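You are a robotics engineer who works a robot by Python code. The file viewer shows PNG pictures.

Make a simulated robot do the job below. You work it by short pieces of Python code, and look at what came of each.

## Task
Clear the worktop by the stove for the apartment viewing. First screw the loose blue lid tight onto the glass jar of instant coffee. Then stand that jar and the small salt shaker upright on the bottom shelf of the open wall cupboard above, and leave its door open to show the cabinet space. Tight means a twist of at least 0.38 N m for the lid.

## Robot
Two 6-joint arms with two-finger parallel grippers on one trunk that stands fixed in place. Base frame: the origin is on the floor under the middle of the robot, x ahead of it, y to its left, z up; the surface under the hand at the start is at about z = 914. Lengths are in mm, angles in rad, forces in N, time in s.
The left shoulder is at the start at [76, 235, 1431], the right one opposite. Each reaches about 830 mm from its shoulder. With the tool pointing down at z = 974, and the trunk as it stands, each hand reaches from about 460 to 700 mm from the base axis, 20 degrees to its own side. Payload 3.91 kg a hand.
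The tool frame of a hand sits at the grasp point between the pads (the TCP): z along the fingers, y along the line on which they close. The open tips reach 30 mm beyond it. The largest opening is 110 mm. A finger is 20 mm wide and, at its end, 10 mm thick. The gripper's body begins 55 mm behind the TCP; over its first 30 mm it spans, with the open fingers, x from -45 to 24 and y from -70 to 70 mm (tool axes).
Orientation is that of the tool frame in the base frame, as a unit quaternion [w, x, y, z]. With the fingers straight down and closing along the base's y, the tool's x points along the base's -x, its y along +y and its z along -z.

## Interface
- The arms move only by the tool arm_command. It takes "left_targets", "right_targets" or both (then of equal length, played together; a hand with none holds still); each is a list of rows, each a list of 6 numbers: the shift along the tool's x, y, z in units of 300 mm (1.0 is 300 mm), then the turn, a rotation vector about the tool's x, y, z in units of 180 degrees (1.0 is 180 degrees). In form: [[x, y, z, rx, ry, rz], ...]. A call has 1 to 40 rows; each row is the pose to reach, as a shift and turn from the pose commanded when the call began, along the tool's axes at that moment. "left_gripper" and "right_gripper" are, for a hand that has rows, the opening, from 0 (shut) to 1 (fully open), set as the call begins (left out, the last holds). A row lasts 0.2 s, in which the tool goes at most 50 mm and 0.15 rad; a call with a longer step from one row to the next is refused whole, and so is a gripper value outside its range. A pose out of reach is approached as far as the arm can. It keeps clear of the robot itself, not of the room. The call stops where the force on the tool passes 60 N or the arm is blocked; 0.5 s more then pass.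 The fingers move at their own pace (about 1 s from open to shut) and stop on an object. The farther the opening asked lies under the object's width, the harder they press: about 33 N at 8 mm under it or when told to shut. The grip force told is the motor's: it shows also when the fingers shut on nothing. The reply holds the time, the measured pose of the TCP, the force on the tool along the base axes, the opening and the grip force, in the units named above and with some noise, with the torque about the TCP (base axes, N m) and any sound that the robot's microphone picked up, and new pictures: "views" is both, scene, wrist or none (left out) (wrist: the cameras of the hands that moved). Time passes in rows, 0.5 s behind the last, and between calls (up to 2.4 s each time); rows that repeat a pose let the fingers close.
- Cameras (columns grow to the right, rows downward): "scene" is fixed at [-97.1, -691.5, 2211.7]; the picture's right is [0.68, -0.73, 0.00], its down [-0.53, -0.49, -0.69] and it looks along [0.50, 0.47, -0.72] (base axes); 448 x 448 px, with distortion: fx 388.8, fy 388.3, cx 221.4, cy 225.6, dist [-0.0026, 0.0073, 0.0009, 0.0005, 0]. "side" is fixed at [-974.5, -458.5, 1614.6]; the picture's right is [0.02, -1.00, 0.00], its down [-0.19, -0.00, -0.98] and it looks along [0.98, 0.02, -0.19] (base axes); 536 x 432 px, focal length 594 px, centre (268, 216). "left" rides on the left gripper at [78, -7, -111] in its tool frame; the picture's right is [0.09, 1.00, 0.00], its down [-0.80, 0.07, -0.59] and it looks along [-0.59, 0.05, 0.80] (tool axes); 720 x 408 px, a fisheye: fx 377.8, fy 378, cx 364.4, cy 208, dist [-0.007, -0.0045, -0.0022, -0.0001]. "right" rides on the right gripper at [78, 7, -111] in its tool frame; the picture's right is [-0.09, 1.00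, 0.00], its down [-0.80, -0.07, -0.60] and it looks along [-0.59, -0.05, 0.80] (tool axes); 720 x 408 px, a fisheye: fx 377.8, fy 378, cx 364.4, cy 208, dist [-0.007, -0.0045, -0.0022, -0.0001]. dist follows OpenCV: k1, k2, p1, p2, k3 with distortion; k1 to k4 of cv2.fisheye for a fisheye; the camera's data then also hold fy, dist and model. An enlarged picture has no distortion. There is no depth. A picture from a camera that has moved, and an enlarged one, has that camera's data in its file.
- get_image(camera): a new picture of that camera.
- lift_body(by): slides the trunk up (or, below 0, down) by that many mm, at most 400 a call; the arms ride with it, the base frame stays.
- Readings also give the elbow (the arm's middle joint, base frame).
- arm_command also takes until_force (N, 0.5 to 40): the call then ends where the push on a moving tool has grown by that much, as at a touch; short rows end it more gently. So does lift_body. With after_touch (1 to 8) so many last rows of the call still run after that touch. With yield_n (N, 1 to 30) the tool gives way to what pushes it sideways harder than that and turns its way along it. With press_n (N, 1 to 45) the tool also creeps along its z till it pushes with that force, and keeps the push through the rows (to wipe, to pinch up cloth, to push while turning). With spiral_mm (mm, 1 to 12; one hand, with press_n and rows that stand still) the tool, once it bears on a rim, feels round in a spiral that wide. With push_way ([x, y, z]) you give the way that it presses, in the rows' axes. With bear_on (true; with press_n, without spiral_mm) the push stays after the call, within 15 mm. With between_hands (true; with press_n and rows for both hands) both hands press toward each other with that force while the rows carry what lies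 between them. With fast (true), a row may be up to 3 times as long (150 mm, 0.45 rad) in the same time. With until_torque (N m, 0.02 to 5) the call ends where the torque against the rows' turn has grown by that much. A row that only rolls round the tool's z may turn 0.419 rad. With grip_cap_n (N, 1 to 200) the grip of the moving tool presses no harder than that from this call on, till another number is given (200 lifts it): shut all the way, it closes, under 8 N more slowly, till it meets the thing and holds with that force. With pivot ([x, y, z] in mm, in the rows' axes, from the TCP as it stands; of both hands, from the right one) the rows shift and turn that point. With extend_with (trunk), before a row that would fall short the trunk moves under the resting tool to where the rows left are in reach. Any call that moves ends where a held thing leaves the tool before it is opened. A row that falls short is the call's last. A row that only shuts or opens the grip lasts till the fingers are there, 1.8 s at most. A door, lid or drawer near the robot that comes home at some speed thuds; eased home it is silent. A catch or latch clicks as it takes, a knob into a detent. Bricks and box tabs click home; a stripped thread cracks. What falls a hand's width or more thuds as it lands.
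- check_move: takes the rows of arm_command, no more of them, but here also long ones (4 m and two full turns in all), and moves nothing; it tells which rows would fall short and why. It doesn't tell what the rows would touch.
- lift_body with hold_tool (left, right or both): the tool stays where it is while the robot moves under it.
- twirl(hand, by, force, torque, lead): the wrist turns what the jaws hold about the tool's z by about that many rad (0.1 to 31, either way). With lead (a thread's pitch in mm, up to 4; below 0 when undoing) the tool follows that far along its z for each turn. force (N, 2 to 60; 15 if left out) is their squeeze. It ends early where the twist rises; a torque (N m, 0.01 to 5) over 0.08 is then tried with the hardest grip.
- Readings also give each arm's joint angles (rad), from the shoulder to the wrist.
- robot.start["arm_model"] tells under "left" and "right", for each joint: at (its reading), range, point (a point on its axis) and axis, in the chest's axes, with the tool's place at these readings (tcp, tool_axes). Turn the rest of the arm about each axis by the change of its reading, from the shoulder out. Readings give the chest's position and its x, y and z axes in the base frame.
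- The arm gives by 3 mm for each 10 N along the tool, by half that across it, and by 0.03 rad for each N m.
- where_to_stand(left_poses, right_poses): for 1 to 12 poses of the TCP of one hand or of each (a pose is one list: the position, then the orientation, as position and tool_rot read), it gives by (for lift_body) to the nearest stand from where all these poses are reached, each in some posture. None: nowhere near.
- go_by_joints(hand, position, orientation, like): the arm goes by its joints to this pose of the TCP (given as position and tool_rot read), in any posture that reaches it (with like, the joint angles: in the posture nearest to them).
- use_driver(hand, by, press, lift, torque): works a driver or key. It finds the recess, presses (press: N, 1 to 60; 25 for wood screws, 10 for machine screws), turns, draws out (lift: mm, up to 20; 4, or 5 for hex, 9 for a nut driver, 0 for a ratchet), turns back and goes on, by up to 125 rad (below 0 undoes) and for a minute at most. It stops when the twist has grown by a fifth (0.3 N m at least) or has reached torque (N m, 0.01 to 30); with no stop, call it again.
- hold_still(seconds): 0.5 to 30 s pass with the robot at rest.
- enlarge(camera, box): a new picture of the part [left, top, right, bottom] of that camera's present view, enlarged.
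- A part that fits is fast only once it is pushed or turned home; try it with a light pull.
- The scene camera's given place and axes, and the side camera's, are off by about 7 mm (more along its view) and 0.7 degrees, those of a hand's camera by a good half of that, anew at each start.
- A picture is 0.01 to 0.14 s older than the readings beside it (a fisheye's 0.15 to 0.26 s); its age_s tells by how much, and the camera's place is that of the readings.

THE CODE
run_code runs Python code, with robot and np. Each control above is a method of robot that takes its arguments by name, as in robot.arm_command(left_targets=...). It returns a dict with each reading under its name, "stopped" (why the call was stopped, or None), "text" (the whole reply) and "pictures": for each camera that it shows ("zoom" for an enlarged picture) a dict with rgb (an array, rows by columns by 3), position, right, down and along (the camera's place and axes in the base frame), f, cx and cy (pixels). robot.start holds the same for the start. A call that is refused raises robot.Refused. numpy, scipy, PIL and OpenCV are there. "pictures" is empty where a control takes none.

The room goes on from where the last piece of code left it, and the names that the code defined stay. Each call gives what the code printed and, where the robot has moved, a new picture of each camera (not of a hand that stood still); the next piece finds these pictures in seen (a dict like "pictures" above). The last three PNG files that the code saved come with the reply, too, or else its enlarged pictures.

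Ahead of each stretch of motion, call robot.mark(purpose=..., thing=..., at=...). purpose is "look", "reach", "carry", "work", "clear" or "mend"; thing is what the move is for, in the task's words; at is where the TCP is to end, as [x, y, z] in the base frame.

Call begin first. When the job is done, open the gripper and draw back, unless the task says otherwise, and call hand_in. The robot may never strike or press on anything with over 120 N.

Request:
begin()

```text
The code runs in /workdir/runs/start0.
clock: 0.0
left_position: [394.5, 562.8, 1619.3]
left_tool_rot: [0.0, 0.002, 1.0, 0.0]
left_contact_force: [0.1, 0.0, 0.0]
left_moment: [0.03, 0.0, 0.05]
left_finger_gap: 110.0
left_grasp_force: 0.1
left_joint angles: [-0.239, 2.531, 0.0, 0.92, -0.618, 1.876, 2.71]
left_elbow: [148.4, 437.1, 1709.5]
right_position: [280.5, -395.1, 1620.6]
right_tool_rot: [0.0, 0.0, 1.0, 0.0]
right_contact_force: [-0.1, -0.1, 0.2]
right_moment: [0.05, -0.03, 0.0]
right_finger_gap: 110.1
right_grasp_force: 0.0
right_joint angles: [0.435, 2.536, 0.0, 1.705, 2.587, -1.878, 0.192]
right_elbow: [6.9, -437.4, 1706.9]
trunk travel left (down, up): [-925.0, 15.0]
chest position: [4.6, 0.5, 1429.1]
chest axes: [[1.0, 0.0, -0.0021], [0.0, 1.0, -0.0004], [0.0021, 0.0004, 1.0]]
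at 0 s; pictures: scene, right, left, side
```

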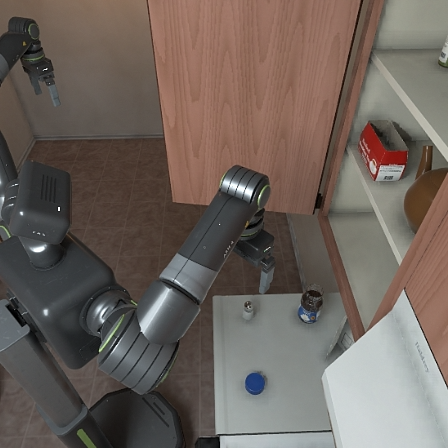

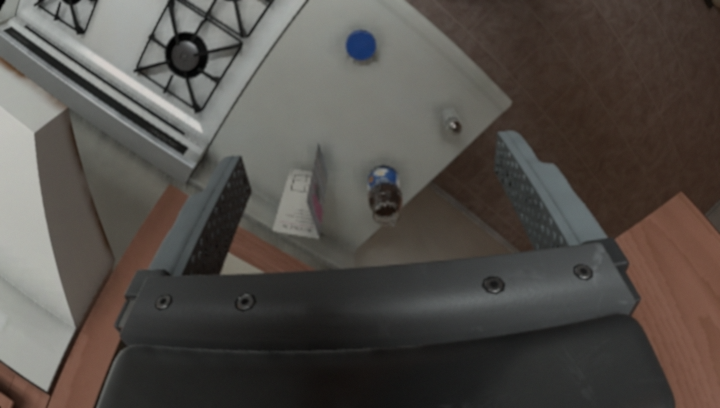

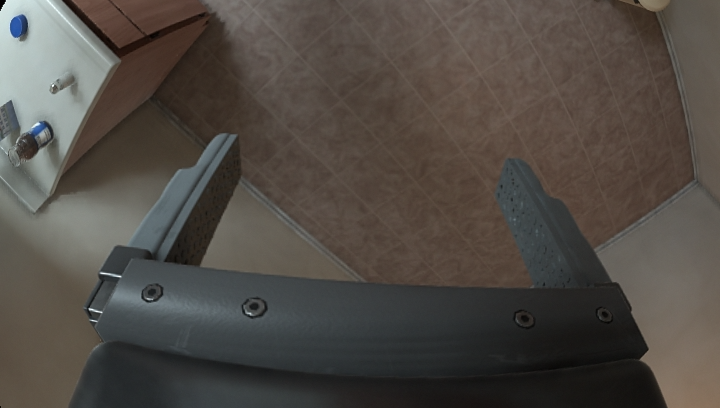

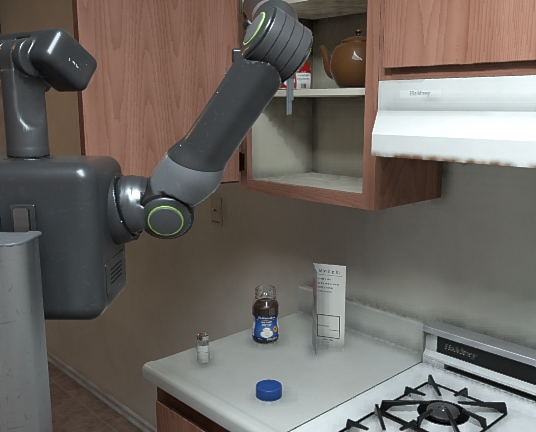

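```python
import numpy as np, cv2, json
from PIL import Image
S=robot.start
print(S.keys())
for k,v in S['pictures'].items():
    print(k,{a:(b if a!='rgb' else b.shape) for a,b in v.items()})
print(S['arm_model'])
def save(p,n): Image.fromarray(np.asarray(p['rgb']).astype(np.uint8)).save(n)
Z={}
def zoom(cam,box,name):
    r=robot.enlarge(camera=cam,box=box); p=r['pictures']['zoom']; Z[name]=p; save(p,name+'.png'); print(name,{a:(b if a!='rgb' else b.shape) for a,b in p.items()}); return p
zoom('side',[170,250,370,420],'s1')
zoom('scene',[205,265,365,425],'c1')
zoom('side',[220,60,420,230],'s2')
```

```text
dict_keys(['stopped', 'text', 'clock', 'left_position', 'left_tool_rot', 'left_contact_force', 'left_moment', 'left_finger_gap', 'left_grasp_force', 'left_joint angles', 'left_elbow', 'right_position', 'right_tool_rot', 'right_contact_force', 'right_moment', 'right_finger_gap', 'right_grasp_force', 'right_joint angles', 'right_elbow', 'trunk travel left (down, up)', 'chest position', 'chest axes', 'pictures', 'arm_model'])
scene {'position': array([ -97.1, -691.5, 2211.7]), 'right': array([ 0.6843, -0.7292,  0.    ]), 'down': array([-0.5262, -0.4938, -0.6923]), 'along': array([ 0.5048,  0.4738, -0.7216]), 'f': 388.8, 'cx': 221.4, 'cy': 225.6, 'fy': 388.3, 'dist': array([-0.0026,  0.0073,  0.0009,  0.0005,  0.    ]), 'model': 'radial', 'age_s': 0.041, 'rgb': (448, 448, 3)}
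right {'position': array([ 202.2, -388.8, 1733. ]), 'right': array([ 0.0875,  0.9961, -0.0018]), 'down': array([ 0.8021, -0.0694,  0.5932]), 'along': array([ 0.5908, -0.0533, -0.8051]), 'f': 377.8, 'cx': 364.4, 'cy': 208.0, 'fy': 378.0, 'dist': array([-0.007 , -0.0045, -0.0022, -0.0001]), 'model': 'fisheye', 'age_s': 0.205, 'rgb': (408, 720, 3)}
left {'position': array([ 317. ,  556.8, 1731. ]), 'right': array([-8.610e-02,  9.963e-01, -7.000e-04]), 'down': array([0.8006, 0.0695, 0.5952]), 'along': array([ 0.593 ,  0.0508, -0.8036]), 'f': 377.8, 'cx': 364.4, 'cy': 208.0, 'fy': 378.0, 'dist': array([-0.007 , -0.0045, -0.0022, -0.0001]), 'model': 'fisheye', 'age_s': 0.197, 'rgb': (408, 720, 3)}
side {'position': array([-974.5, -458.5, 1614.6]), 'right': array([ 0.0233, -0.9997,  0.    ]), 'down': array([-0.1888, -0.0044, -0.982 ]), 'along': array([ 0.9817,  0.0229, -0.1889]), 'f': 593.5, 'cx': 268.0, 'cy': 216.0, 'age_s': 0.039, 'rgb': (432, 536, 3)}
{'left': {'at': [-0.23928, 2.52985, 0.0, 0.91892, -0.61837, 1.8764, 2.7098], 'range': [[-1.15192, 2.96706], [-0.40143, 2.56563], [0.0, 0.0], [0.03491, 2.51327], [-2.86234, 2.86234], [-2.00713, 2.00713], [-3.00197, 3.00197]], 'point': [[76.9, 164.5, 0.4], [72.8, 234.3, 0.9], [88.9, 295.1, 85.0], [145.7, 438.0, 276.8], [216.6, 483.4, 320.6], [387.3, 561.8, 380.8], [387.5, 561.8, 325.8]], 'axis': [[0.0005, -0.9688, -0.2478], [0.972, 0.0587, -0.2275], [0.0, 0.0, 0.0], [-0.1787, 0.8135, -0.5534], [-0.8653, -0.3976, -0.3051], [-0.4171, 0.9089, -0.0016], [-0.0048, -0.0004, 1.0]], 'slides': [False, False, False, False, False, False, False], 'tcp': [388.2, 561.9, 190.8], 'tool_axes': [[-1.0, 0.0015, -0.0048], [0.0015, 1.0, 0.0004], [0.0048, 0.0004, -1.0]]}, 'right': {'at': [0.43511, 2.53561, 0.0, 1.70466, 2.58745, -1.87728, 0.19146], 'range':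 [[-1.15192, 2.96706], [-0.40143, 2.56563], [0.0, 0.0], [0.03491, 2.51327], [-2.86234, 2.86234], [-2.00713, 2.00713], [-3.00197, 3.00197]], 'point': [[76.9, -165.5, 0.3], [84.2, -235.1, 1.8], [55.1, -296.5, 81.8], [5.1, -437.8, 276.7], [88.7, -432.3, 321.2], [273.1, -396.5, 381.4], [273.3, -396.5, 326.4]], 'axis': [[-0.0005, -0.969, 0.247], [-0.9059, -0.1041, -0.4104], [0.0, 0.0, 0.0], [-0.3194, 0.8044, 0.501], [0.9349, 0.1813, 0.305], [0.1903, -0.9817, 0.0003], [0.0034, 0.0004, -1.0]], 'slides': [False, False, False, False, False, False, False], 'tcp': [273.8, -396.4, 191.4], 'tool_axes': [[-1.0, 0.0, -0.0034], [0.0, 1.0, 0.0004], [0.0034, 0.0004, -1.0]]}}
s1 {'position': array([-974.5, -458.5, 1614.6]), 'right': array([ 0.0233, -0.9997,  0.    ]), 'down': array([-0.1888, -0.0044, -0.982 ]), 'along': array([ 0.9817,  0.0229, -0.1889]), 'f': 1508.1, 'cx': 262.9, 'cy': -86.4, 'age_s': 0.039, 'rgb': (432, 536, 3)}
c1 {'position': array([ -97.1, -691.5, 2211.7]), 'right': array([ 0.6843, -0.7292,  0.    ]), 'down': array([-0.5262, -0.4938, -0.6923]), 'along': array([ 0.5048,  0.4738, -0.7216]), 'f': 1088.5, 'cx': 46.0, 'cy': -110.4, 'age_s': 0.041, 'rgb': (448, 448, 3)}
s2 {'position': array([-974.5, -458.5, 1614.6]), 'right': array([ 0.0233, -0.9997,  0.    ]), 'down': array([-0.1888, -0.0044, -0.982 ]), 'along': array([ 0.9817,  0.0229, -0.1889]), 'f': 1508.1, 'cx': 135.9, 'cy': 396.4, 'age_s': 0.039, 'rgb': (432, 536, 3)}
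at 0 s; pictures: s1.png, c1.png, s2.png
```

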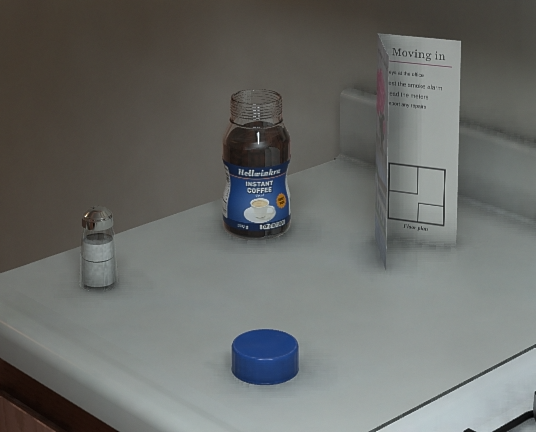

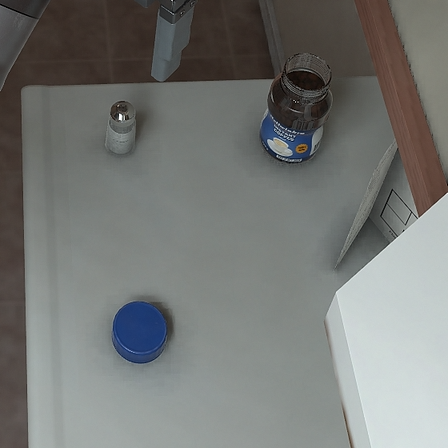

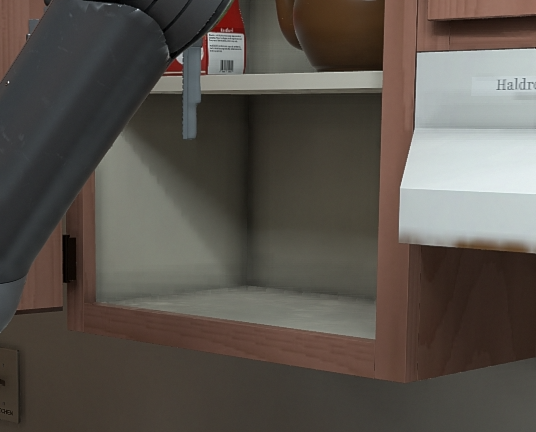

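```python
def ray(p,u,v):
    fx=p['f']; fy=p.get('fy',fx)
    K=np.array([[fx,0,p['cx']],[0,fy,p['cy']],[0,0,1.]])
    pt=np.array([[[u,v]]],float)
    if p.get('model')=='fisheye': x,y=cv2.fisheye.undistortPoints(pt,K,np.array(p['dist'],float))[0,0]
    elif p.get('model')=='radial': x,y=cv2.undistortPoints(pt,K,np.array(p['dist'],float))[0,0]
    else: x,y=(u-p['cx'])/fx,(v-p['cy'])/fy
    d=x*np.array(p['right'])+y*np.array(p['down'])+np.array(p['along'])
    return np.array(p['position'],float),d/np.linalg.norm(d)
def onz(p,u,v,z):
    o,d=ray(p,u,v); return o+d*(z-o[2])/d[2]
def tri(*obs):
    A=np.zeros((3,3));b=np.zeros(3);R=[]
    for p,u,v in obs:
        o,d=ray(p,u,v);M=np.eye(3)-np.outer(d,d);A+=M;b+=M@o;R.append((o,M))
    x=np.linalg.solve(A,b); return x.round(1),[round(float(np.linalg.norm(M@(x-o))),1) for o,M in R]
def proj(p,X):
    X=np.atleast_2d(np.array(X,float))-p['position']
    C=np.c_[X@p['right'],X@p['down'],X@p['along']]
    fx=p['f']; fy=p.get('fy',fx)
    K=np.array([[fx,0,p['cx']],[0,fy,p['cy']],[0,0,1.]])
    if p.get('model')=='fisheye':
        r=np.hypot(C[:,0],C[:,1]);th=np.arctan2(r,C[:,2]);k=p['dist']
        td=th*(1+k[0]*th**2+k[1]*th**4+k[2]*th**6+k[3]*th**8)
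        return np.c_[fx*td*C[:,0]/r+p['cx'],fy*td*C[:,1]/r+p['cy']]
    d=np.array(p['dist'],float) if 'dist' in p else np.zeros(5)
    return cv2.projectPoints(C,np.zeros(3),np.zeros(3),K,d)[0][:,0]
zoom('side',[220,275,310,350],'sj')
zoom('scene',[274,268,349,343],'cj')
zoom('right',[325,155,450,230],'rj')
```

```text
sj {'position': array([-974.5, -458.5, 1614.6]), 'right': array([ 0.0233, -0.9997,  0.    ]), 'down': array([-0.1888, -0.0044, -0.982 ]), 'along': array([ 0.9817,  0.0229, -0.1889]), 'f': 3418.3, 'cx': 285.3, 'cy': -339.8, 'age_s': 0.039, 'rgb': (432, 536, 3)}
cj {'position': array([ -97.1, -691.5, 2211.7]), 'right': array([ 0.6843, -0.7292,  0.    ]), 'down': array([-0.5262, -0.4938, -0.6923]), 'along': array([ 0.5048,  0.4738, -0.7216]), 'f': 2321.7, 'cx': -313.6, 'cy': -253.4, 'age_s': 0.041, 'rgb': (448, 448, 3)}
rj {'position': array([ 202.2, -388.8, 1733. ]), 'right': array([ 0.0875,  0.9961, -0.0018]), 'down': array([ 0.8021, -0.0694,  0.5932]), 'along': array([ 0.5908, -0.0533, -0.8051]), 'f': 2131.7, 'cx': 224.6, 'cy': 449.9, 'age_s': 0.205, 'rgb': (720, 720, 3)}
at 0 s; pictures: sj.png, cj.png, rj.png
```

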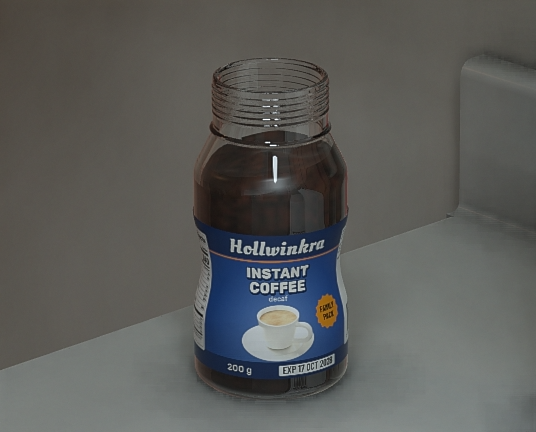

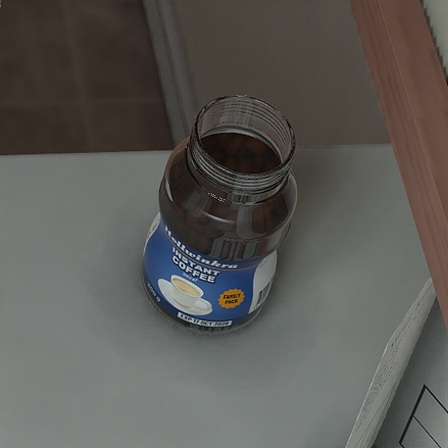

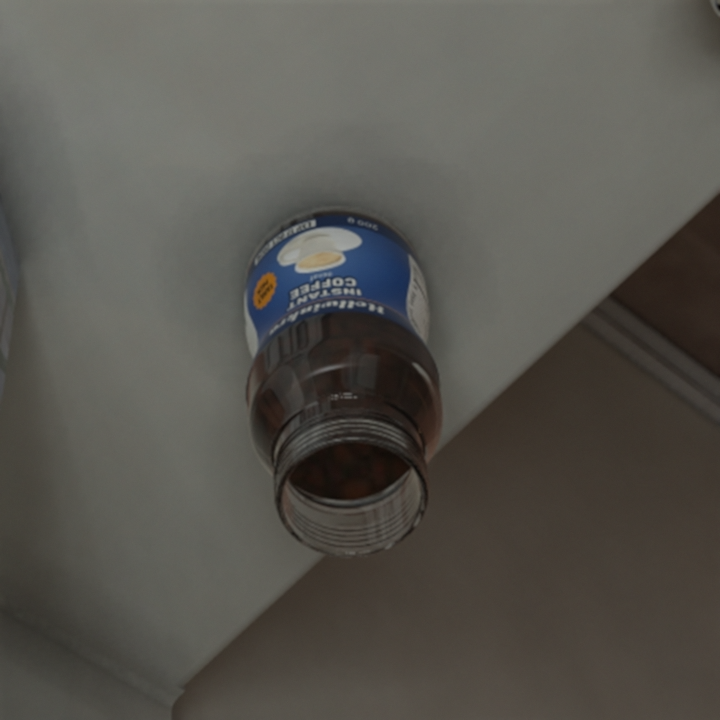

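```python
zoom('side',[180,322,290,410],'sl')
zoom('right',[320,20,520,140],'rl')
zoom('left',[0,0,160,200],'ll')
```

```text
sl {'position': array([-974.5, -458.5, 1614.6]), 'right': array([ 0.0233, -0.9997,  0.    ]), 'down': array([-0.1888, -0.0044, -0.982 ]), 'along': array([ 0.9817,  0.0229, -0.1889]), 'f': 2891.7, 'cx': 428.8, 'cy': -514.9, 'age_s': 0.039, 'rgb': (432, 536, 3)}
rl {'position': array([ 202.2, -388.8, 1733. ]), 'right': array([ 0.0875,  0.9961, -0.0018]), 'down': array([ 0.8021, -0.0694,  0.5932]), 'along': array([ 0.5908, -0.0533, -0.8051]), 'f': 1176.3, 'cx': 151.8, 'cy': 810.6, 'age_s': 0.205, 'rgb': (720, 720, 3)}
ll {'position': array([ 317. ,  556.8, 1731. ]), 'right': array([-8.610e-02,  9.963e-01, -7.000e-04]), 'down': array([0.8006, 0.0695, 0.5952]), 'along': array([ 0.593 ,  0.0508, -0.8036]), 'f': 339.5, 'cx': 727.9, 'cy': 727.9, 'age_s': 0.197, 'rgb': (720, 720, 3)}
at 0 s; pictures: sl.png, rl.png, ll.png
```

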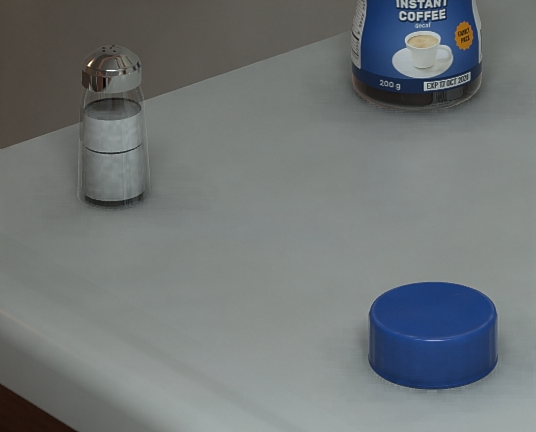

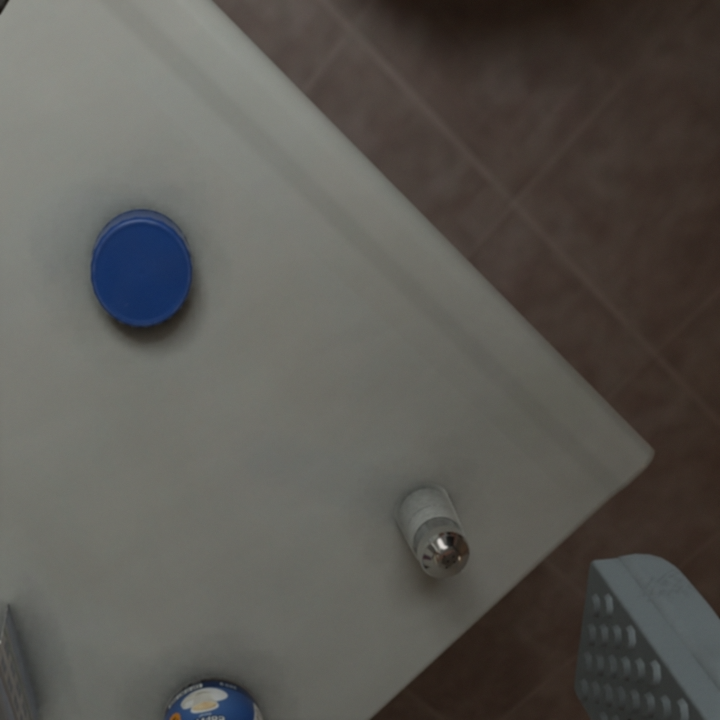

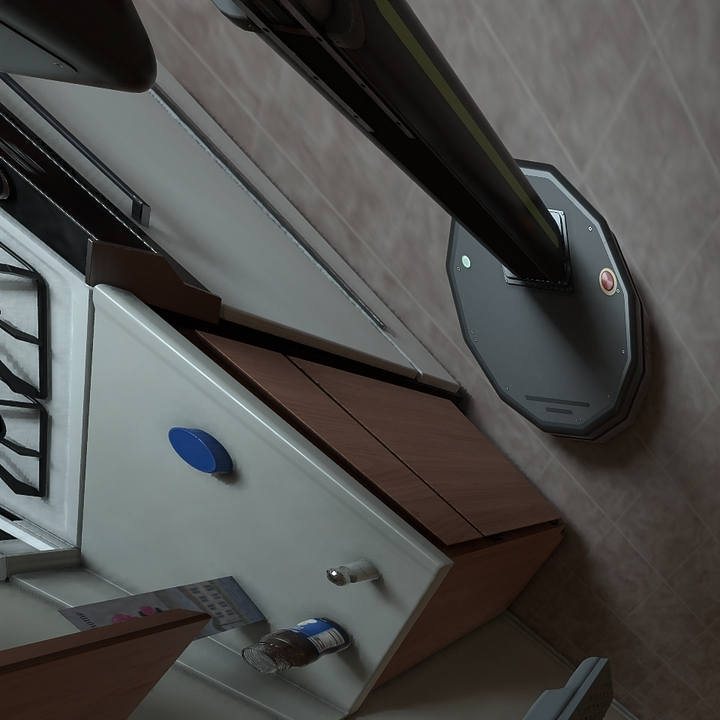

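```python
zoom('scene',[268,170,448,350],'cc')
zoom('scene',[140,0,448,308],'cd')
zoom('right',[130,100,400,300],'rc')
```

```text
cc {'position': array([ -97.1, -691.5, 2211.7]), 'right': array([ 0.6843, -0.7292,  0.    ]), 'down': array([-0.5262, -0.4938, -0.6923]), 'along': array([ 0.5048,  0.4738, -0.7216]), 'f': 966.6, 'cx': -115.5, 'cy': 138.5, 'age_s': 0.041, 'rgb': (448, 448, 3)}
cd {'position': array([ -97.1, -691.5, 2211.7]), 'right': array([ 0.6843, -0.7292,  0.    ]), 'down': array([-0.5262, -0.4938, -0.6923]), 'along': array([ 0.5048,  0.4738, -0.7216]), 'f': 564.2, 'cx': 118.8, 'cy': 328.2, 'age_s': 0.041, 'rgb': (448, 448, 3)}
rc {'position': array([ 202.2, -388.8, 1733. ]), 'right': array([ 0.0875,  0.9961, -0.0018]), 'down': array([ 0.8021, -0.0694,  0.5932]), 'along': array([ 0.5908, -0.0533, -0.8051]), 'f': 855.8, 'cx': 636.5, 'cy': 382.8, 'age_s': 0.205, 'rgb': (720, 720, 3)}
at 0 s; pictures: cc.png, cd.png, rc.png
```

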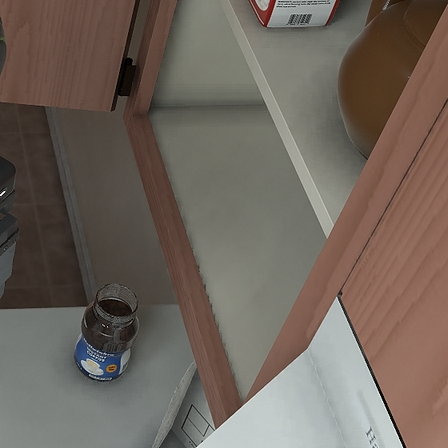

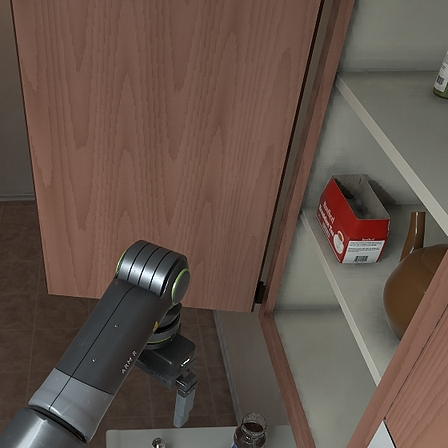

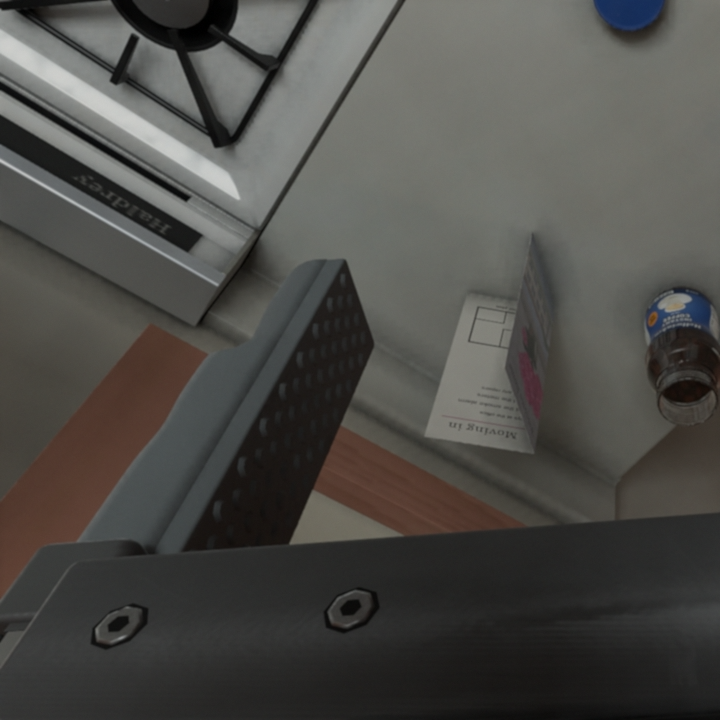

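```python
P=S['pictures']
print('jar top',tri((Z['sj'],271,75),(Z['cj'],243,136),(Z['rj'],352,496),(Z['ll'],258,660)))
print('lid top',tri((Z['sl'],433,310),(Z['c1'],139.5,328),(Z['rl'],141.5,272),(Z['ll'],192,451)))
print('shaker top',tri((Z['sl'],111,48),(Z['c1'],122,108),(Z['rl'],446,558),(Z['ll'],331,577)))
print('counter corner',tri((Z['c1'],23,87),(Z['rl'],652,455),(Z['ll'],447,561),(P['side'],145,364)))
for n,o in dict(jar=[(Z['sj'],271,75),(Z['cj'],243,136),(Z['rj'],352,496),(Z['ll'],258,660)]).items():
    for z in (1075,1080,1085): print(z,[onz(*a,z).round(1) for a in o])
print([onz(*a,942).round(1) for a in ((Z['sl'],433,310),(Z['c1'],139.5,328),(Z['rl'],141.5,272),(Z['ll'],192,451))])
print('opening LL',tri((Z['s2'],95,303),(Z['cc'],148,113)))
print('opening LR',tri((Z['s2'],376,340),(Z['cc'],243,402)))
print('frame bottom L',tri((Z['s2'],68,331),(Z['cc'],124,120)))
print('door hinge bottom',tri((Z['s2'],62,309),(Z['cc'],112,110)))
print('door free bottom',tri((Z['cd'],48,294),(Z['ll'],208,615),(P['right'],682,193)))
print('shelf2 R',tri((Z['s2'],382,72),(Z['cc'],334,225)))
print('leaflet near bottom',tri((Z['s1'],386,268),(Z['c1'],335,268),(Z['rc'],532,233)))
print('leaflet near top',tri((Z['s1'],388,52),(Z['rc'],506,368)))
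print('leaflet fold top',tri((Z['s1'],378,33),(Z['rc'],534,452)))
print('leaflet far top',tri((Z['s1'],461,40),(Z['rc'],425,436)))
print('hood corner',tri((Z['s2'],400,187),(Z['c1'],336,293),(P['right'],36,132)))
print('hood corner bottom',tri((Z['s2'],399,242),(Z['c1'],326,320),(P['right'],68,109)))
print('hood top',tri((Z['s2'],417,52),(Z['cc'],338,294)))
for a in [(Z['rl'],652,455),(Z['rl'],213,0),(Z['rj'],183,690),(Z['rc'],258,235),(Z['rc'],405,0)]: print(onz(*a,914).round())
```

```text
jar top (array([ 705.1, -397.6, 1074. ]), [14.4, 11.3, 13.9, 4.7])
lid top (array([ 361.8, -420. ,  935.2]), [10.0, 9.7, 10.3, 2.3])
shaker top (array([ 545.3, -233.2,  997.9]), [12.8, 10.5, 10.5, 4.9])
counter corner (array([524.3, -69.8, 902.8]), [10.3, 10.0, 12.9, 21.3])
1075 [array([ 704.7, -412. , 1075. ]), array([ 690.7, -398.2, 1075. ]), array([ 711.6, -384.9, 1075. ]), array([ 709.9, -398.4, 1075. ])]
1080 [array([ 689.2, -412.4, 1080. ]), array([ 687.3, -399.5, 1080. ]), array([ 707.7, -384.9, 1080. ]), array([ 706.9, -391.1, 1080. ])]
1085 [array([ 673.6, -412.9, 1085. ]), array([ 683.8, -400.8, 1085. ]), array([ 703.8, -384.9, 1085. ]), array([ 703.9, -383.9, 1085. ])]
[array([ 356.1, -429.5,  942. ]), array([ 349.2, -422.1,  942. ]), array([ 365.9, -411. ,  942. ]), array([ 363.5, -410.2,  942. ])]
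opening LL (array([ 714.7, -366.4, 1399.3]), [7.0, 7.0])
opening LR (array([ 448.8, -641.8, 1398.8]), [11.9, 11.9])
frame bottom L (array([ 717.5, -336.7, 1366.5]), [5.7, 5.7])
door hinge bottom (array([ 693.4, -330.6, 1395.4]), [7.1, 7.1])
door free bottom (array([ 465.3,   45.3, 1385.9]), [13.6, 9.0, 7.8])
shelf2 R (array([ 455.5, -639.6, 1648.8]), [13.3, 13.3])
leaflet near bottom (array([ 591.6, -546.1,  912.7]), [12.2, 8.0, 12.7])
leaflet near top (array([ 603.4, -545.6, 1155.9]), [12.0, 12.0])
leaflet fold top (array([ 701.9, -539.2, 1150. ]), [12.7, 12.7])
leaflet far top (array([ 677.4, -633. , 1147.9]), [11.8, 11.8])
hood corner (array([ 243.9, -632.2, 1548. ]), [9.4, 9.0, 7.5])
hood corner bottom (array([ 245.3, -633.2, 1504.7]), [9.0, 8.8, 7.0])
hood top (array([ 388.5, -665.3, 1663. ]), [8.4, 8.4])
[523. -64. 914.]
[ 231. -358.  914.]
[ 956. -478.  914.]
[ 576. -824.  914.]
[ 362. -612.  914.]
at 0 s; pictures: none, as the robot has not moved
```

```python
from scipy.spatial.transform import Rotation as Rot, Slerp
from scipy.optimize import least_squares
AM=S['arm_model']
CH0=np.array(S['chest position']); CA=np.array(S['chest axes']).T
def q2R(q): return Rot.from_quat([q[1],q[2],q[3],q[0]]).as_matrix()
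def R2q(R):
    x,y,z,w=Rot.from_matrix(R).as_quat(); return [float(w),float(x),float(y),float(z)]
def rv(v): return Rot.from_rotvec(v).as_matrix()
def fk(h,q,cz=None):
    m=AM[h]; R=np.eye(3); t=np.zeros(3); pts=[]
    for i in range(7):
        p=np.array(m['point'][i]); a=np.array(m['axis'][i]); pts.append(R@p+t)
        if np.linalg.norm(a)>0.5:
            Ri=rv(a/np.linalg.norm(a)*(q[i]-m['at'][i])); t=t+R@(p-Ri@p); R=R@Ri
    c=CH0.copy()
    if cz is not None: c[2]=cz
    tcp=CA@(R@np.array(m['tcp'])+t)+c; Rt=CA@R@np.array(m['tool_axes']).T
    return tcp,Rt,np.array(pts)@CA.T+c
IDX=[0,1,3,4,5,6]
def ik(h,p,R,cz,q0):
    rg=np.array(AM[h]['range'])[IDX]
    def f(x):
        q=np.zeros(7);q[IDX]=x;t,Rt,_=fk(h,q,cz)
        return np.r_[t-p,200*Rot.from_matrix(Rt@R.T).as_rotvec()]
    x0=np.clip(np.array(q0)[IDX],rg[:,0]+1e-4,rg[:,1]-1e-4)
    r=least_squares(f,x0,bounds=(rg[:,0],rg[:,1]),max_nfev=60)
    q=np.zeros(7);q[IDX]=r.x; return q,float(np.linalg.norm(r.fun))
def iks(h,p,R,cz,n=14):
    rg=np.array(AM[h]['range']); out=[]; rs=np.random.RandomState(0)
    for i in range(n):
        q,e=ik(h,np.array(p,float),R,cz,rg[:,0]+rs.rand(7)*(rg[:,1]-rg[:,0]))
        if e<0.5 and not any(np.abs(q-o).max()<0.05 for o in out): out.append(q)
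    return out
RD=np.diag([-1.,1,-1])
def Rz(d): return rv([0,0,np.radians(d)])
def down(yaw): return Rz(yaw)@RD
def side(yaw,pitch=0):
    # fingers along yaw, pitched down, camera on top
    c,s=np.cos(np.radians(pitch)),np.sin(np.radians(pitch))
    z=np.array([c,0,-s]);x=np.array([s,0,c]); return Rz(yaw)@np.c_[x,np.cross(z,x),z]
np.set_printoptions(suppress=True,precision=3,linewidth=160)
print(fk('right',S['right_joint angles'])[:2])
for xy in [(700,-395),(707,-392),(712,-392),(718,-392),(725,-392)]:
    r=robot.where_to_stand(right_poses=[[*xy,1085]+R2q(down(0)),[*xy,1125]+R2q(down(0))]); print(xy,r['text'] if isinstance(r,dict) else r)
for cz in (1230,1280,1330):
    print(cz,'jar top',iks('right',[707,-392,1090],down(0),cz))
    print(cz,'lid',iks('right',[362,-415,948],down(0),cz))
    print(cz,'jar side',iks('right',[707,-392,1000],side(-10,10),cz))
    print(cz,'cup',iks('right',[650,-560,1490],side(-35,10),cz))
```

```text
(array([ 278.633, -395.862, 1620.049]), array([[-1.   ,  0.001,  0.   ],
       [ 0.001,  1.   , -0.001],
       [-0.   , -0.001, -1.   ]]))
(700, -395) by: None
(707, -392) by: None
(712, -392) by: None
(718, -392) by: None
(725, -392) by: None
1230 jar top [array([ 1.332,  0.521,  0.   ,  0.496,  0.321, -1.888, -0.173])]
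1230 lid [array([ 0.038,  1.06 ,  0.   ,  2.145, -1.991,  1.872, -2.613]), array([ 0.038,  1.06 ,  0.   ,  2.144,  1.15 , -1.872,  0.528])]
1230 jar side [array([ 0.412,  0.438,  0.   ,  1.518, -0.022, -0.583, -2.693])]
1230 cup [array([ 1.361,  0.938,  0.   ,  1.303,  0.154, -1.44 , -2.856])]
1280 jar top [array([ 1.25 ,  0.501,  0.   ,  0.507,  0.331, -1.815, -0.168])]
1280 lid [array([-0.013,  0.913,  0.   ,  2.079, -2.17 ,  1.861, -2.731]), array([-0.014,  0.913,  0.   ,  2.079,  0.971, -1.861,  0.41 ])]
1280 jar side [array([ 0.381,  0.393,  0.   ,  1.404, -0.1  , -0.439, -2.655])]
1280 cup [array([ 1.198,  0.969,  0.   ,  1.427,  0.193, -1.422, -2.76 ])]
1330 jar top [array([ 1.2  ,  0.478,  0.   ,  0.453,  0.329, -1.709, -0.177])]
1330 lid [array([-0.052,  0.782,  0.   ,  1.99 , -2.33 ,  1.815, -2.854]), array([-0.052,  0.782,  0.   ,  1.99 ,  0.812, -1.815,  0.287])]
1330 jar side [array([ 0.37 ,  0.353,  0.   ,  1.259, -0.234, -0.288, -2.552])]
1330 cup [array([ 1.044,  0.99 ,  0.   ,  1.523,  0.207, -1.385, -2.664])]
at 0 s; pictures: scene, side
```

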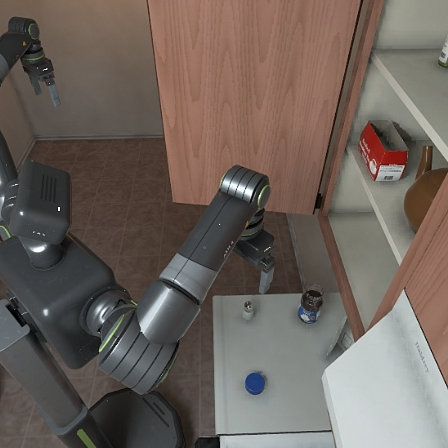

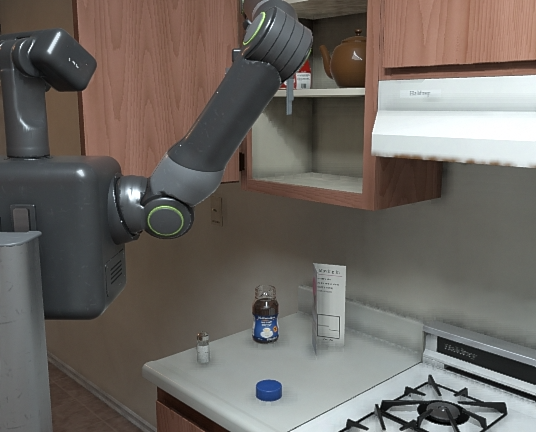

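```python
for x in (600,640,660,670,680,690):
    for yaw in (0,90):
        r=robot.where_to_stand(right_poses=[[x,-392,1085]+R2q(down(yaw))]); print(x,yaw,r['text'])
def rows_to(p0,R0,poses):
    return [list(map(float,np.r_[R0.T@(np.array(p)-p0)/300,Rot.from_matrix(R0.T@R).as_rotvec()/np.pi])) for p,R in poses]
p0=np.array(S['right_position']);R0=q2R(S['right_tool_rot'])
for tg in ([707,-392,1240],[707,-392,1090],[362,-415,1100],[362,-415,950],[300,-395,1500]):
    print(tg,robot.check_move(right_targets=rows_to(p0,R0,[(tg,down(0))]))['text'])
for q4 in (0.035,0.1,0.2,0.3,0.5,0.7):
    q=np.array([1.25,.5,0,q4,.33,-1.8,0]);print(q4,np.linalg.norm(fk('right',q,1280)[2][5]-np.array([81.5,-229,1297])))
```

```text
600 0 by: 0.0
600 90 by: 0.0
640 0 by: -100.0
640 90 by: -100.0
660 0 by: -100.0
660 90 by: -100.0
670 0 by: -100.0
670 90 by: -100.0
680 0 by: None
680 90 by: None
690 0 by: None
690 90 by: None
[707, -392, 1240] right hand would fall short: row 1 (row 1: joint 2 at its end (1 is at the shoulder); short by 476.0 mm and 0.0 rad; another posture of the arm reaches the last pose; with extend_with the robot looks for a place from which the rows are in reach)
[707, -392, 1090] right hand would fall short: row 1 (row 1: joint 2 at its end (1 is at the shoulder); short by 510.0 mm and 0.0 rad; the last pose is in reach with the trunk moved by -50.0 mm; with extend_with the robot looks for a place from which the rows are in reach)
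[362, -415, 1100] right hand would fall short: row 1 (row 1: the arm can't take that pose from this posture; short by 381.0 mm and 0.0 rad; another posture of the arm reaches the last pose; with extend_with the robot looks for a place from which the rows are in reach)
[362, -415, 950] right hand would fall short: row 1 (row 1: joint 5 at its end (1 is at the shoulder); short by 539.0 mm and 0.0 rad; another posture of the arm reaches the last pose; with extend_with the robot looks for a place from which the rows are in reach)
[300, -395, 1500] every row is in reach
0.035 657.969046253255
0.1 658.5445983372606
0.2 658.0906603823544
0.3 656.0145743355312
0.5 647.0217980582872
0.7 631.6600337461082
at 0 s; pictures: scene, side
```

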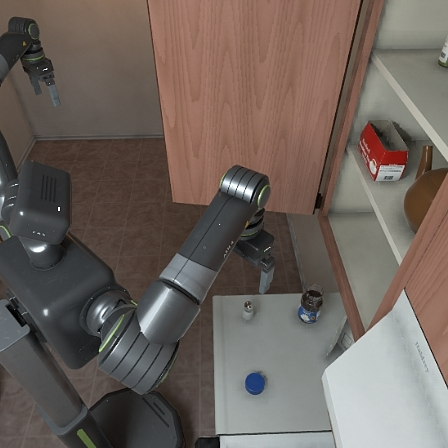

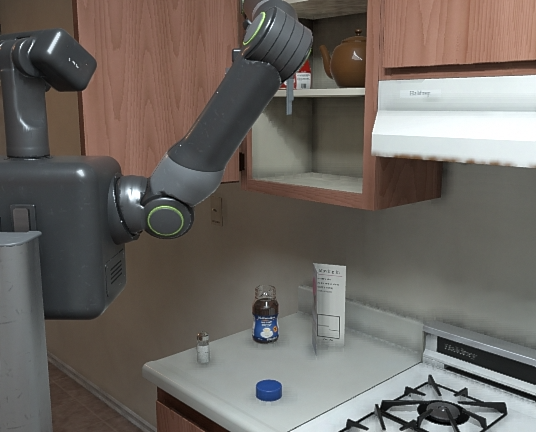

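```python
for x in (712,716,720,725):
    print(x,robot.check_move(right_targets=rows_to(p0,R0,[([x,-392,1245],down(0))]))['text'][90:200])
def adj(p,d):
    q=dict(p); C=np.c_[p['right'],p['down'],p['along']]; C2=C@rv(np.radians(d[3:6]))
    q['position']=np.array(p['position'])+C@d[:3]; q['right'],q['down'],q['along']=C2.T; return q
Z['rF']=P['right'];Z['sF']=P['side'];Z['cF']=P['scene'];Z['lF']=P['left']
OBS={
'jar':[('sj',271,75),('cj',243,136),('rj',352,496),('ll',258,660)],
'lid':[('sl',433,310),('c1',139.5,328),('rl',141.5,272),('ll',192,451)],
'shaker':[('sl',111,48),('c1',122,108),('rl',446,558),('ll',331,577)],
'sticker':[('sj',327.5,310.5),('cj',231,299),('rj',265.5,291)],
'oLL':[('s2',95,303),('cc',148,113)],
'oLR':[('s2',376,340),('cc',243,402)],
'fbL':[('s2',68,331),('cc',124,120)],
'hinge':[('s2',62,309),('cc',112,110)],
'doorfree':[('cd',48,294),('rF',682,193)],
'lfnb':[('s1',386,268),('c1',335,268),('rc',532,233),('ll',232,575)],
'lfnt':[('s1',388,52),('rc',506,368),('ll',59,611)],
'lfft':[('s1',378,33),('rc',534,452)],
'lffar':[('s1',461,40),('rc',425,436)],
'hood':[('s2',400,187),('c1',336,293),('rF',36,132)],
'hoodb':[('s2',399,242),('c1',326,320),('rF',68,109)],
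'fbR':[('s2',407,382),('rc',152,324)],
}
ZFIX={'lfnb':914}
def BA(OBS,ZFIX,verbose=True):
    cams='scrl'; names=list(OBS)
    x0=np.r_[np.zeros(24),np.concatenate([tri(*[(Z[n],u,v) for n,u,v in OBS[k]])[0] for k in names])]
    def f(x,show=False):
        r=[]
        for i,c in enumerate(cams):
            s=np.array([4,4,6,.45,.45,.45])*(1 if c in 'sc' else .55); r+=list(x[6*i:6*i+6]/s)
        for j,k in enumerate(names):
            X=x[24+3*j:27+3*j]; es=[]
            for n,u,v in OBS[k]:
                i=cams.index(n[0]); o,d=ray(adj(Z[n],x[6*i:6*i+6]),u,v); e=np.cross(X-o,d); 
                r+=list(e/max(.3,np.linalg.norm(X-o)*.0009)); es.append(round(float(np.linalg.norm(e)),1))
            if k in ZFIX: r.append((X[2]-ZFIX[k])/1.)
            if show: print(k,X.round(1),'ab',round((X[0]-X[1])*.7071),round((X[0]+X[1])*.7071),es)
        return np.array(r)
    s=least_squares(f,x0,loss='soft_l1'); f(s.x,verbose)
    D={c:s.x[6*i:6*i+6] for i,c in enumerate(cams)}; print(D)
    return D,{k:s.x[24+3*j:27+3*j] for j,k in enumerate(names)}
D,X=BA(OBS,ZFIX)
def A(n): return adj(Z[n],D[n[0]])
# profiles from side view
def prof(n,c,pts):
    p=A(n); out=[]
    for (ul,ur,v) in pts:
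        q=[]
        for u in (ul,ur):
            o,d=ray(p,u,v); t=((c[:2]-o[:2])@d[:2])/(d[:2]@d[:2]); q.append(o+t*d)
        out.append((round(float(q[0][2]-914),1),round(float(np.linalg.norm(q[0]-q[1])),1)))
    return out
print('jar',prof('sj',X['jar'],[(213,329,75),(211,330,100),(210,332,128),(195,349,172),(193,350,205),(197,345,240),(201,340,270),(196,345,305),(193,349,335),(194,349,365)]))
print('lid',prof('sl',X['lid'],[(369,498,312),(369,498,358)]))
print('shaker',prof('sl',X['shaker'],[(110,112,46),(82,141,70),(81,142,90),(79,148,140),(78,151,180),(78,150,195)]))
```

```text
712 t by 487.0 mm and 0.0 rad; another posture of the arm reaches the last pose; with extend_with the robot looks 
716 t by 492.0 mm and 0.0 rad; another posture of the arm reaches the last pose; with extend_with the robot looks 
720 t by 494.0 mm and 0.0 rad; another posture of the arm reaches the last pose; with extend_with the robot looks 
725 t by 497.0 mm and 0.0 rad; no clear posture reaches the last pose from here; it does with the tool turned by [
jar [ 710.2 -389.5 1076.5] ab 778 227 [2.6, 0.8, 0.5, 1.6]
lid [ 366.4 -411.7  938.2] ab 550 -32 [0.3, 0.4, 0.1, 0.6]
shaker [ 550.6 -225.1  999.3] ab 549 230 [0.3, 1.3, 0.5, 0.2]
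sticker [ 689.9 -419.3  954.2] ab 784 191 [0.3, 1.2, 0.3]
oLL [ 747.7 -348.4 1392.2] ab 775 282 [0.2, 0.1]
oLR [ 469.4 -627.5 1394.3] ab 776 -112 [8.4, 0.8]
fbL [ 750.5 -318.3 1358.6] ab 756 306 [1.7, 0.7]
hinge [ 726.  -311.6 1388.2] ab 734 293 [0.5, 0.3]
doorfree [ 458.6   31.1 1405.2] ab 302 346 [0.4, 0.1]
lfnb [ 596.6 -537.7  914.1] ab 802 42 [0.5, 2.5, 0.5, 3.0]
lfnt [ 595.5 -534.9 1161.3] ab 799 43 [1.1, 0.1, 0.4]
lfft [ 691.2 -528.4 1157. ] ab 862 115 [0.0, 0.0]
lffar [ 662.9 -619.9 1157.7] ab 907 30 [0.2, 0.0]
hood [ 246.5 -623.8 1550.7] ab 615 -267 [0.6, 0.3, 0.0]
hoodb [ 247.5 -624.8 1509. ] ab 617 -267 [1.6, 0.2, 0.1]
fbR [ 411.1 -657.9 1363.2] ab 756 -174 [0.8, 0.1]
{'s': array([-1.327, -0.615,  3.943, -0.012, -0.709, -0.181]), 'c': array([ 4.219, -2.58 , -4.67 ,  0.669,  0.021,  0.212]), 'r': array([-0.455, -1.45 ,  0.14 , -0.076, -0.24 ,  0.524]), 'l': array([ 0.553, -0.384,  0.64 , -0.004,  0.137, -0.133])}
jar [(159.9, 59.5), (146.6, 61.1), (131.5, 62.8), (107.9, 79.4), (90.0, 81.1), (71.0, 76.6), (54.6, 72.1), (35.4, 77.4), (18.9, 81.2), (2.4, 80.8)]
lid [(23.3, 64.3), (-1.5, 64.5)]
shaker [(86.6, 1.1), (73.2, 32.9), (61.3, 34.0), (31.6, 38.6), (7.7, 41.0), (-1.3, 40.5)]
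at 0 s; pictures: scene, side
```

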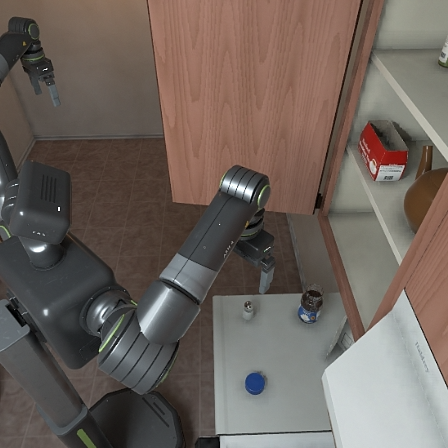

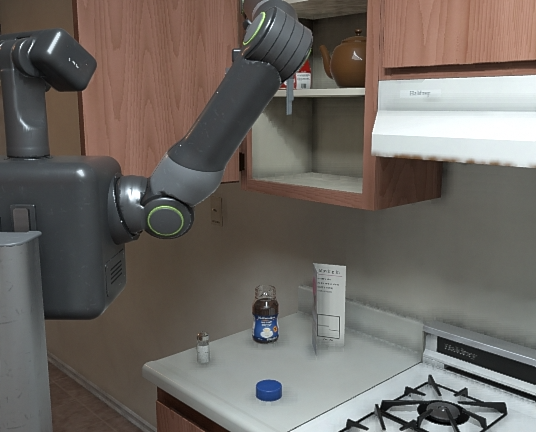

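```python
c45=np.sqrt(.5)
def ab(p): p=np.atleast_2d(p); return np.c_[(p[:,0]-p[:,1])*c45,(p[:,0]+p[:,1])*c45,p[:,2]]
def xyz(a,b,z): return np.array([(a+b)*c45,(b-a)*c45,z])
BOX={'counter':([412,-178,0],[1060,335,914]),'stove':([370,-950,0],[1060,-178,950]),
'cupbot':([752,-178,1358],[1070,310,1397]),'cupL':([752,250,1358],[1070,310,2200]),'cupR':([752,-178,1358],[1070,-112,2200]),
'shelf2':([760,-178,1625],[1070,310,1650]),'hood':([610,-950,1505],[1070,-215,1665]),'upper':([735,-950,1660],[1070,-178,2200]),'wall':([1040,-2000,0],[1200,2000,2500])}
SEG={'door':((734,275),(302,346),1385,2200,20),'lf1':((802,42),(868,115),914,1161,2),'lf2':((868,115),(915,30),914,1161,2),
'shaker':((549,230),(549,230.1),914,1000,20),'jar':((778,227),(778,227.1),914,1078,41)}
def spheres(h,q,cz,gap=110):
    t,R,p=fk(h,q,cz); o=[]
    for s in np.linspace(0,1,8): o.append((p[1]+(p[3]-p[1])*s,62,'upper'))
    for s in np.linspace(0,1,8): o.append((p[3]+(p[5]-p[3])*s,50,'fore'))
    for z in (-190,-150,-110): o.append((t+R@[0,0,z],45,'wrist'))
    for y in (-45,0,45):
        for x in(-22,0): o.append((t+R@[x,y,-78],27,'body'))
    o.append((t+R@[78,7,-118],32,'cam'))
    for z in (-40,-20,0,20):
        for s in(-1,1): o.append((t+R@[0,s*(gap/2+7),z],11,'finger'))
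    return o
def clear(h,q,cz,skip=(),gap=110):
    sp=spheres(h,q,cz,gap); C=ab(np.array([s[0] for s in sp])); r=np.array([s[1] for s in sp]); out={}
    for k,(lo,hi) in BOX.items():
        if k in skip: continue
        d=np.linalg.norm(np.maximum(np.maximum(np.array(lo)-C,C-np.array(hi)),0),axis=1)-r; i=d.argmin(); out[k]=(round(d[i]),sp[i][2])
    for k,(a,b,z0,z1,rr) in SEG.items():
        if k in skip: continue
        a=np.array(a,float);b=np.array(b,float);t=np.clip((C[:,:2]-a)@(b-a)/((b-a)@(b-a)),0,1)
        dh=np.maximum(np.linalg.norm(C[:,:2]-a-t[:,None]*(b-a),axis=1)-rr,0);dz=np.maximum(np.maximum(z0-C[:,2],C[:,2]-z1),0)
        d=np.hypot(dh,dz)-r;i=d.argmin(); out[k]=(round(d[i]),sp[i][2])
    return sorted([(v[0],k,v[1]) for k,v in out.items()])
qs=np.array(S['right_joint angles'])
for cz,tz in ((1270,1030),(1429,1190)):
    for yaw in (0,):
        sol=iks('right',[366,-412,tz],down(yaw),cz); print(cz,tz,sol)
        qe=[s for s in sol if s[5]<0 and s[1]<1.8]
        if not qe: continue
        for s in np.linspace(0,1,11):
            q=qs+(qe[0]-qs)*s; t,R,p=fk('right',q,cz); print(round(s,1),t.round(),R[:,2].round(2),p[3].round(),clear('right',q,cz)[:2])
```

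```text
1270 1030 [array([ 0.114,  1.159,  0.   ,  2.175, -1.852,  1.893, -2.532]), array([ 0.114,  1.158,  0.   ,  2.175,  1.289, -1.893,  0.609]), array([-0.797,  2.557,  0.   ,  2.124, -1.081,  0.39 , -2.691])]
0.0 [ 279. -396. 1461.] [ 0. -0. -1.] [  10. -437. 1547.] [(115, 'hood', 'finger'), (201, 'cupR', 'body')]
0.1 [ 294. -426. 1419.] [-0.06 -0.01 -1.  ] [  32. -473. 1522.] [(89, 'hood', 'body'), (167, 'cupR', 'body')]
0.2 [ 308. -449. 1375.] [-0.1  -0.03 -0.99] [  52. -505. 1491.] [(76, 'hood', 'fore'), (138, 'cupR', 'body')]
0.3 [ 321. -466. 1329.] [-0.13 -0.04 -0.99] [  72. -533. 1455.] [(55, 'hood', 'fore'), (116, 'cupR', 'body')]
0.4 [ 332. -477. 1281.] [-0.15 -0.05 -0.99] [  89. -554. 1415.] [(55, 'hood', 'fore'), (100, 'cupR', 'body')]
0.5 [ 342. -481. 1233.] [-0.15 -0.06 -0.99] [ 103. -570. 1371.] [(79, 'hood', 'fore'), (100, 'cupbot', 'body')]
0.6 [ 350. -478. 1187.] [-0.15 -0.07 -0.99] [ 114. -580. 1325.] [(106, 'cupbot', 'fore'), (113, 'cupR', 'fore')]
0.7 [ 356. -470. 1142.] [-0.12 -0.06 -0.99] [ 123. -583. 1277.] [(112, 'cupbot', 'fore'), (122, 'cupR', 'fore')]
0.8 [ 361. -455. 1101.] [-0.09 -0.05 -0.99] [ 128. -580. 1228.] [(133, 'cupbot', 'fore'), (138, 'stove', 'finger')]
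0.9 [ 364. -436. 1063.] [-0.05 -0.03 -1.  ] [ 129. -571. 1180.] [(115, 'stove', 'finger'), (116, 'counter', 'finger')]
1.0 [ 366. -412. 1030.] [-0.  0. -1.] [ 128. -555. 1134.] [(85, 'counter', 'finger'), (107, 'stove', 'finger')]
1429 1190 [array([ 0.116,  1.162,  0.   ,  2.175, -1.849,  1.892, -2.53 ]), array([ 0.116,  1.161,  0.   ,  2.175,  1.293, -1.892,  0.611]), array([-0.793,  2.554,  0.   ,  2.125, -1.082,  0.395, -2.691])]
0.0 [ 279. -396. 1620.] [ 0. -0. -1.] [  10. -437. 1706.] [(114, 'hood', 'finger'), (198, 'upper', 'body')]
0.1 [ 294. -425. 1579.] [-0.06 -0.01 -1.  ] [  32. -473. 1681.] [(86, 'hood', 'finger'), (164, 'upper', 'body')]
0.2 [ 308. -449. 1534.] [-0.1  -0.03 -0.99] [  52. -505. 1650.] [(66, 'hood', 'finger'), (139, 'cupR', 'body')]
0.3 [ 321. -466. 1488.] [-0.13 -0.04 -0.99] [  71. -532. 1615.] [(55, 'hood', 'fore'), (116, 'cupR', 'body')]
0.4 [ 332. -477. 1440.] [-0.15 -0.05 -0.99] [  88. -554. 1574.] [(37, 'hood', 'fore'), (101, 'cupR', 'body')]
0.5 [ 341. -481. 1393.] [-0.15 -0.06 -0.99] [ 103. -570. 1531.] [(25, 'hood', 'fore'), (91, 'cupR', 'body')]
0.6 [ 349. -478. 1347.] [-0.15 -0.07 -0.99] [ 114. -580. 1484.] [(20, 'hood', 'fore'), (89, 'cupR', 'body')]
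0.7 [ 356. -469. 1302.] [-0.12 -0.06 -0.99] [ 123. -583. 1436.] [(32, 'hood', 'fore'), (90, 'cupbot', 'body')]
0.8 [ 361. -455. 1260.] [-0.09 -0.05 -0.99] [ 128. -580. 1388.] [(65, 'hood', 'fore'), (100, 'cupbot', 'body')]
0.9 [ 364. -436. 1223.] [-0.05 -0.03 -1.  ] [ 130. -571. 1340.] [(105, 'hood', 'fore'), (122, 'cupbot', 'body')]
1.0 [ 366. -412. 1190.] [-0. -0. -1.] [ 128. -555. 1294.] [(146, 'hood', 'fore'), (152, 'cupbot', 'body')]
at 0 s; pictures: none, as the robot has not moved
```

```python
tg=np.array([366,-412,1025.]);RL=down(150)
qe,e=ik('right',tg,RL,1272,[0.114,1.158,0,2.175,1.289,-1.893,-2.0]);print(qe,e)
cl=min(clear('right',qs+(qe-qs)*s,1272)[0] for s in np.linspace(0,1,21));print(cl)
assert cl[0]>40 and e<.5
robot.mark(purpose='reach',thing='blue lid',at=[366,-412,949])
r=robot.lift_body(by=-157);print(r['text'])
r=robot.go_by_joints(hand='right',position=tg.tolist(),orientation=R2q(RL),like=qe.tolist());print(r['text'])
```

```text
[ 0.105  1.137  0.     2.17   1.263 -1.895 -2.021] 5.421898142795588e-13
(50, 'hood', 'fore')
clock: 2.5
left_position: [393.8, 563.6, 1462.9]
left_tool_rot: [0.0, 0.002, 1.0, 0.0]
left_contact_force: [-0.5, 1.0, -0.5]
left_moment: [-0.02, 0.0, 0.02]
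left_finger_gap: 110.0
left_grasp_force: 0.0
left_joint angles: [-0.241, 2.531, 0.0, 0.915, -0.618, 1.88, 2.707]
left_elbow: [149.9, 440.7, 1550.3]
right_position: [279.9, -394.6, 1464.5]
right_tool_rot: [0.0, 0.0, 1.0, 0.0]
right_contact_force: [0.0, -1.2, -0.3]
right_moment: [-0.04, -0.01, 0.0]
right_finger_gap: 110.1
right_grasp_force: 0.0
right_joint angles: [0.435, 2.538, 0.0, 1.703, 2.588, -1.88, 0.19]
right_elbow: [6.2, -435.1, 1551.9]
trunk travel left (down, up): [-768.0, 172.0]
chest position: [1.7, 0.9, 1274.6]
chest axes: [[1.0, 0.0, -0.002], [0.0, 1.0, -0.0005], [0.002, 0.0005, 1.0]]
clock: 6.5
left_position: [395.0, 562.8, 1461.1]
left_tool_rot: [0.0, 0.002, 1.0, 0.0]
left_contact_force: [-0.7, -0.2, 0.1]
left_moment: [0.0, 0.01, -0.06]
left_finger_gap: 110.0
left_grasp_force: 0.1
left_joint angles: [-0.237, 2.529, 0.0, 0.92, -0.62, 1.878, 2.71]
left_elbow: [149.6, 441.3, 1547.6]
right_position: [365.7, -412.3, 1025.6]
right_tool_rot: [0.001, 0.966, -0.258, -0.001]
right_contact_force: [0.0, -0.8, 0.1]
right_moment: [0.01, -0.01, 0.01]
right_finger_gap: 110.1
right_grasp_force: 0.0
right_joint angles: [0.099, 1.141, 0.0, 2.175, 1.267, -1.892, -2.016]
right_elbow: [124.3, -552.9, 1130.8]
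trunk travel left (down, up): [-768.0, 172.0]
chest position: [3.1, -0.2, 1273.0]
chest axes: [[1.0, 0.0, -0.0027], [0.0, 1.0, 0.0001], [0.0027, -0.0001, 1.0]]
at 7 s; pictures: scene, right, left, side
```

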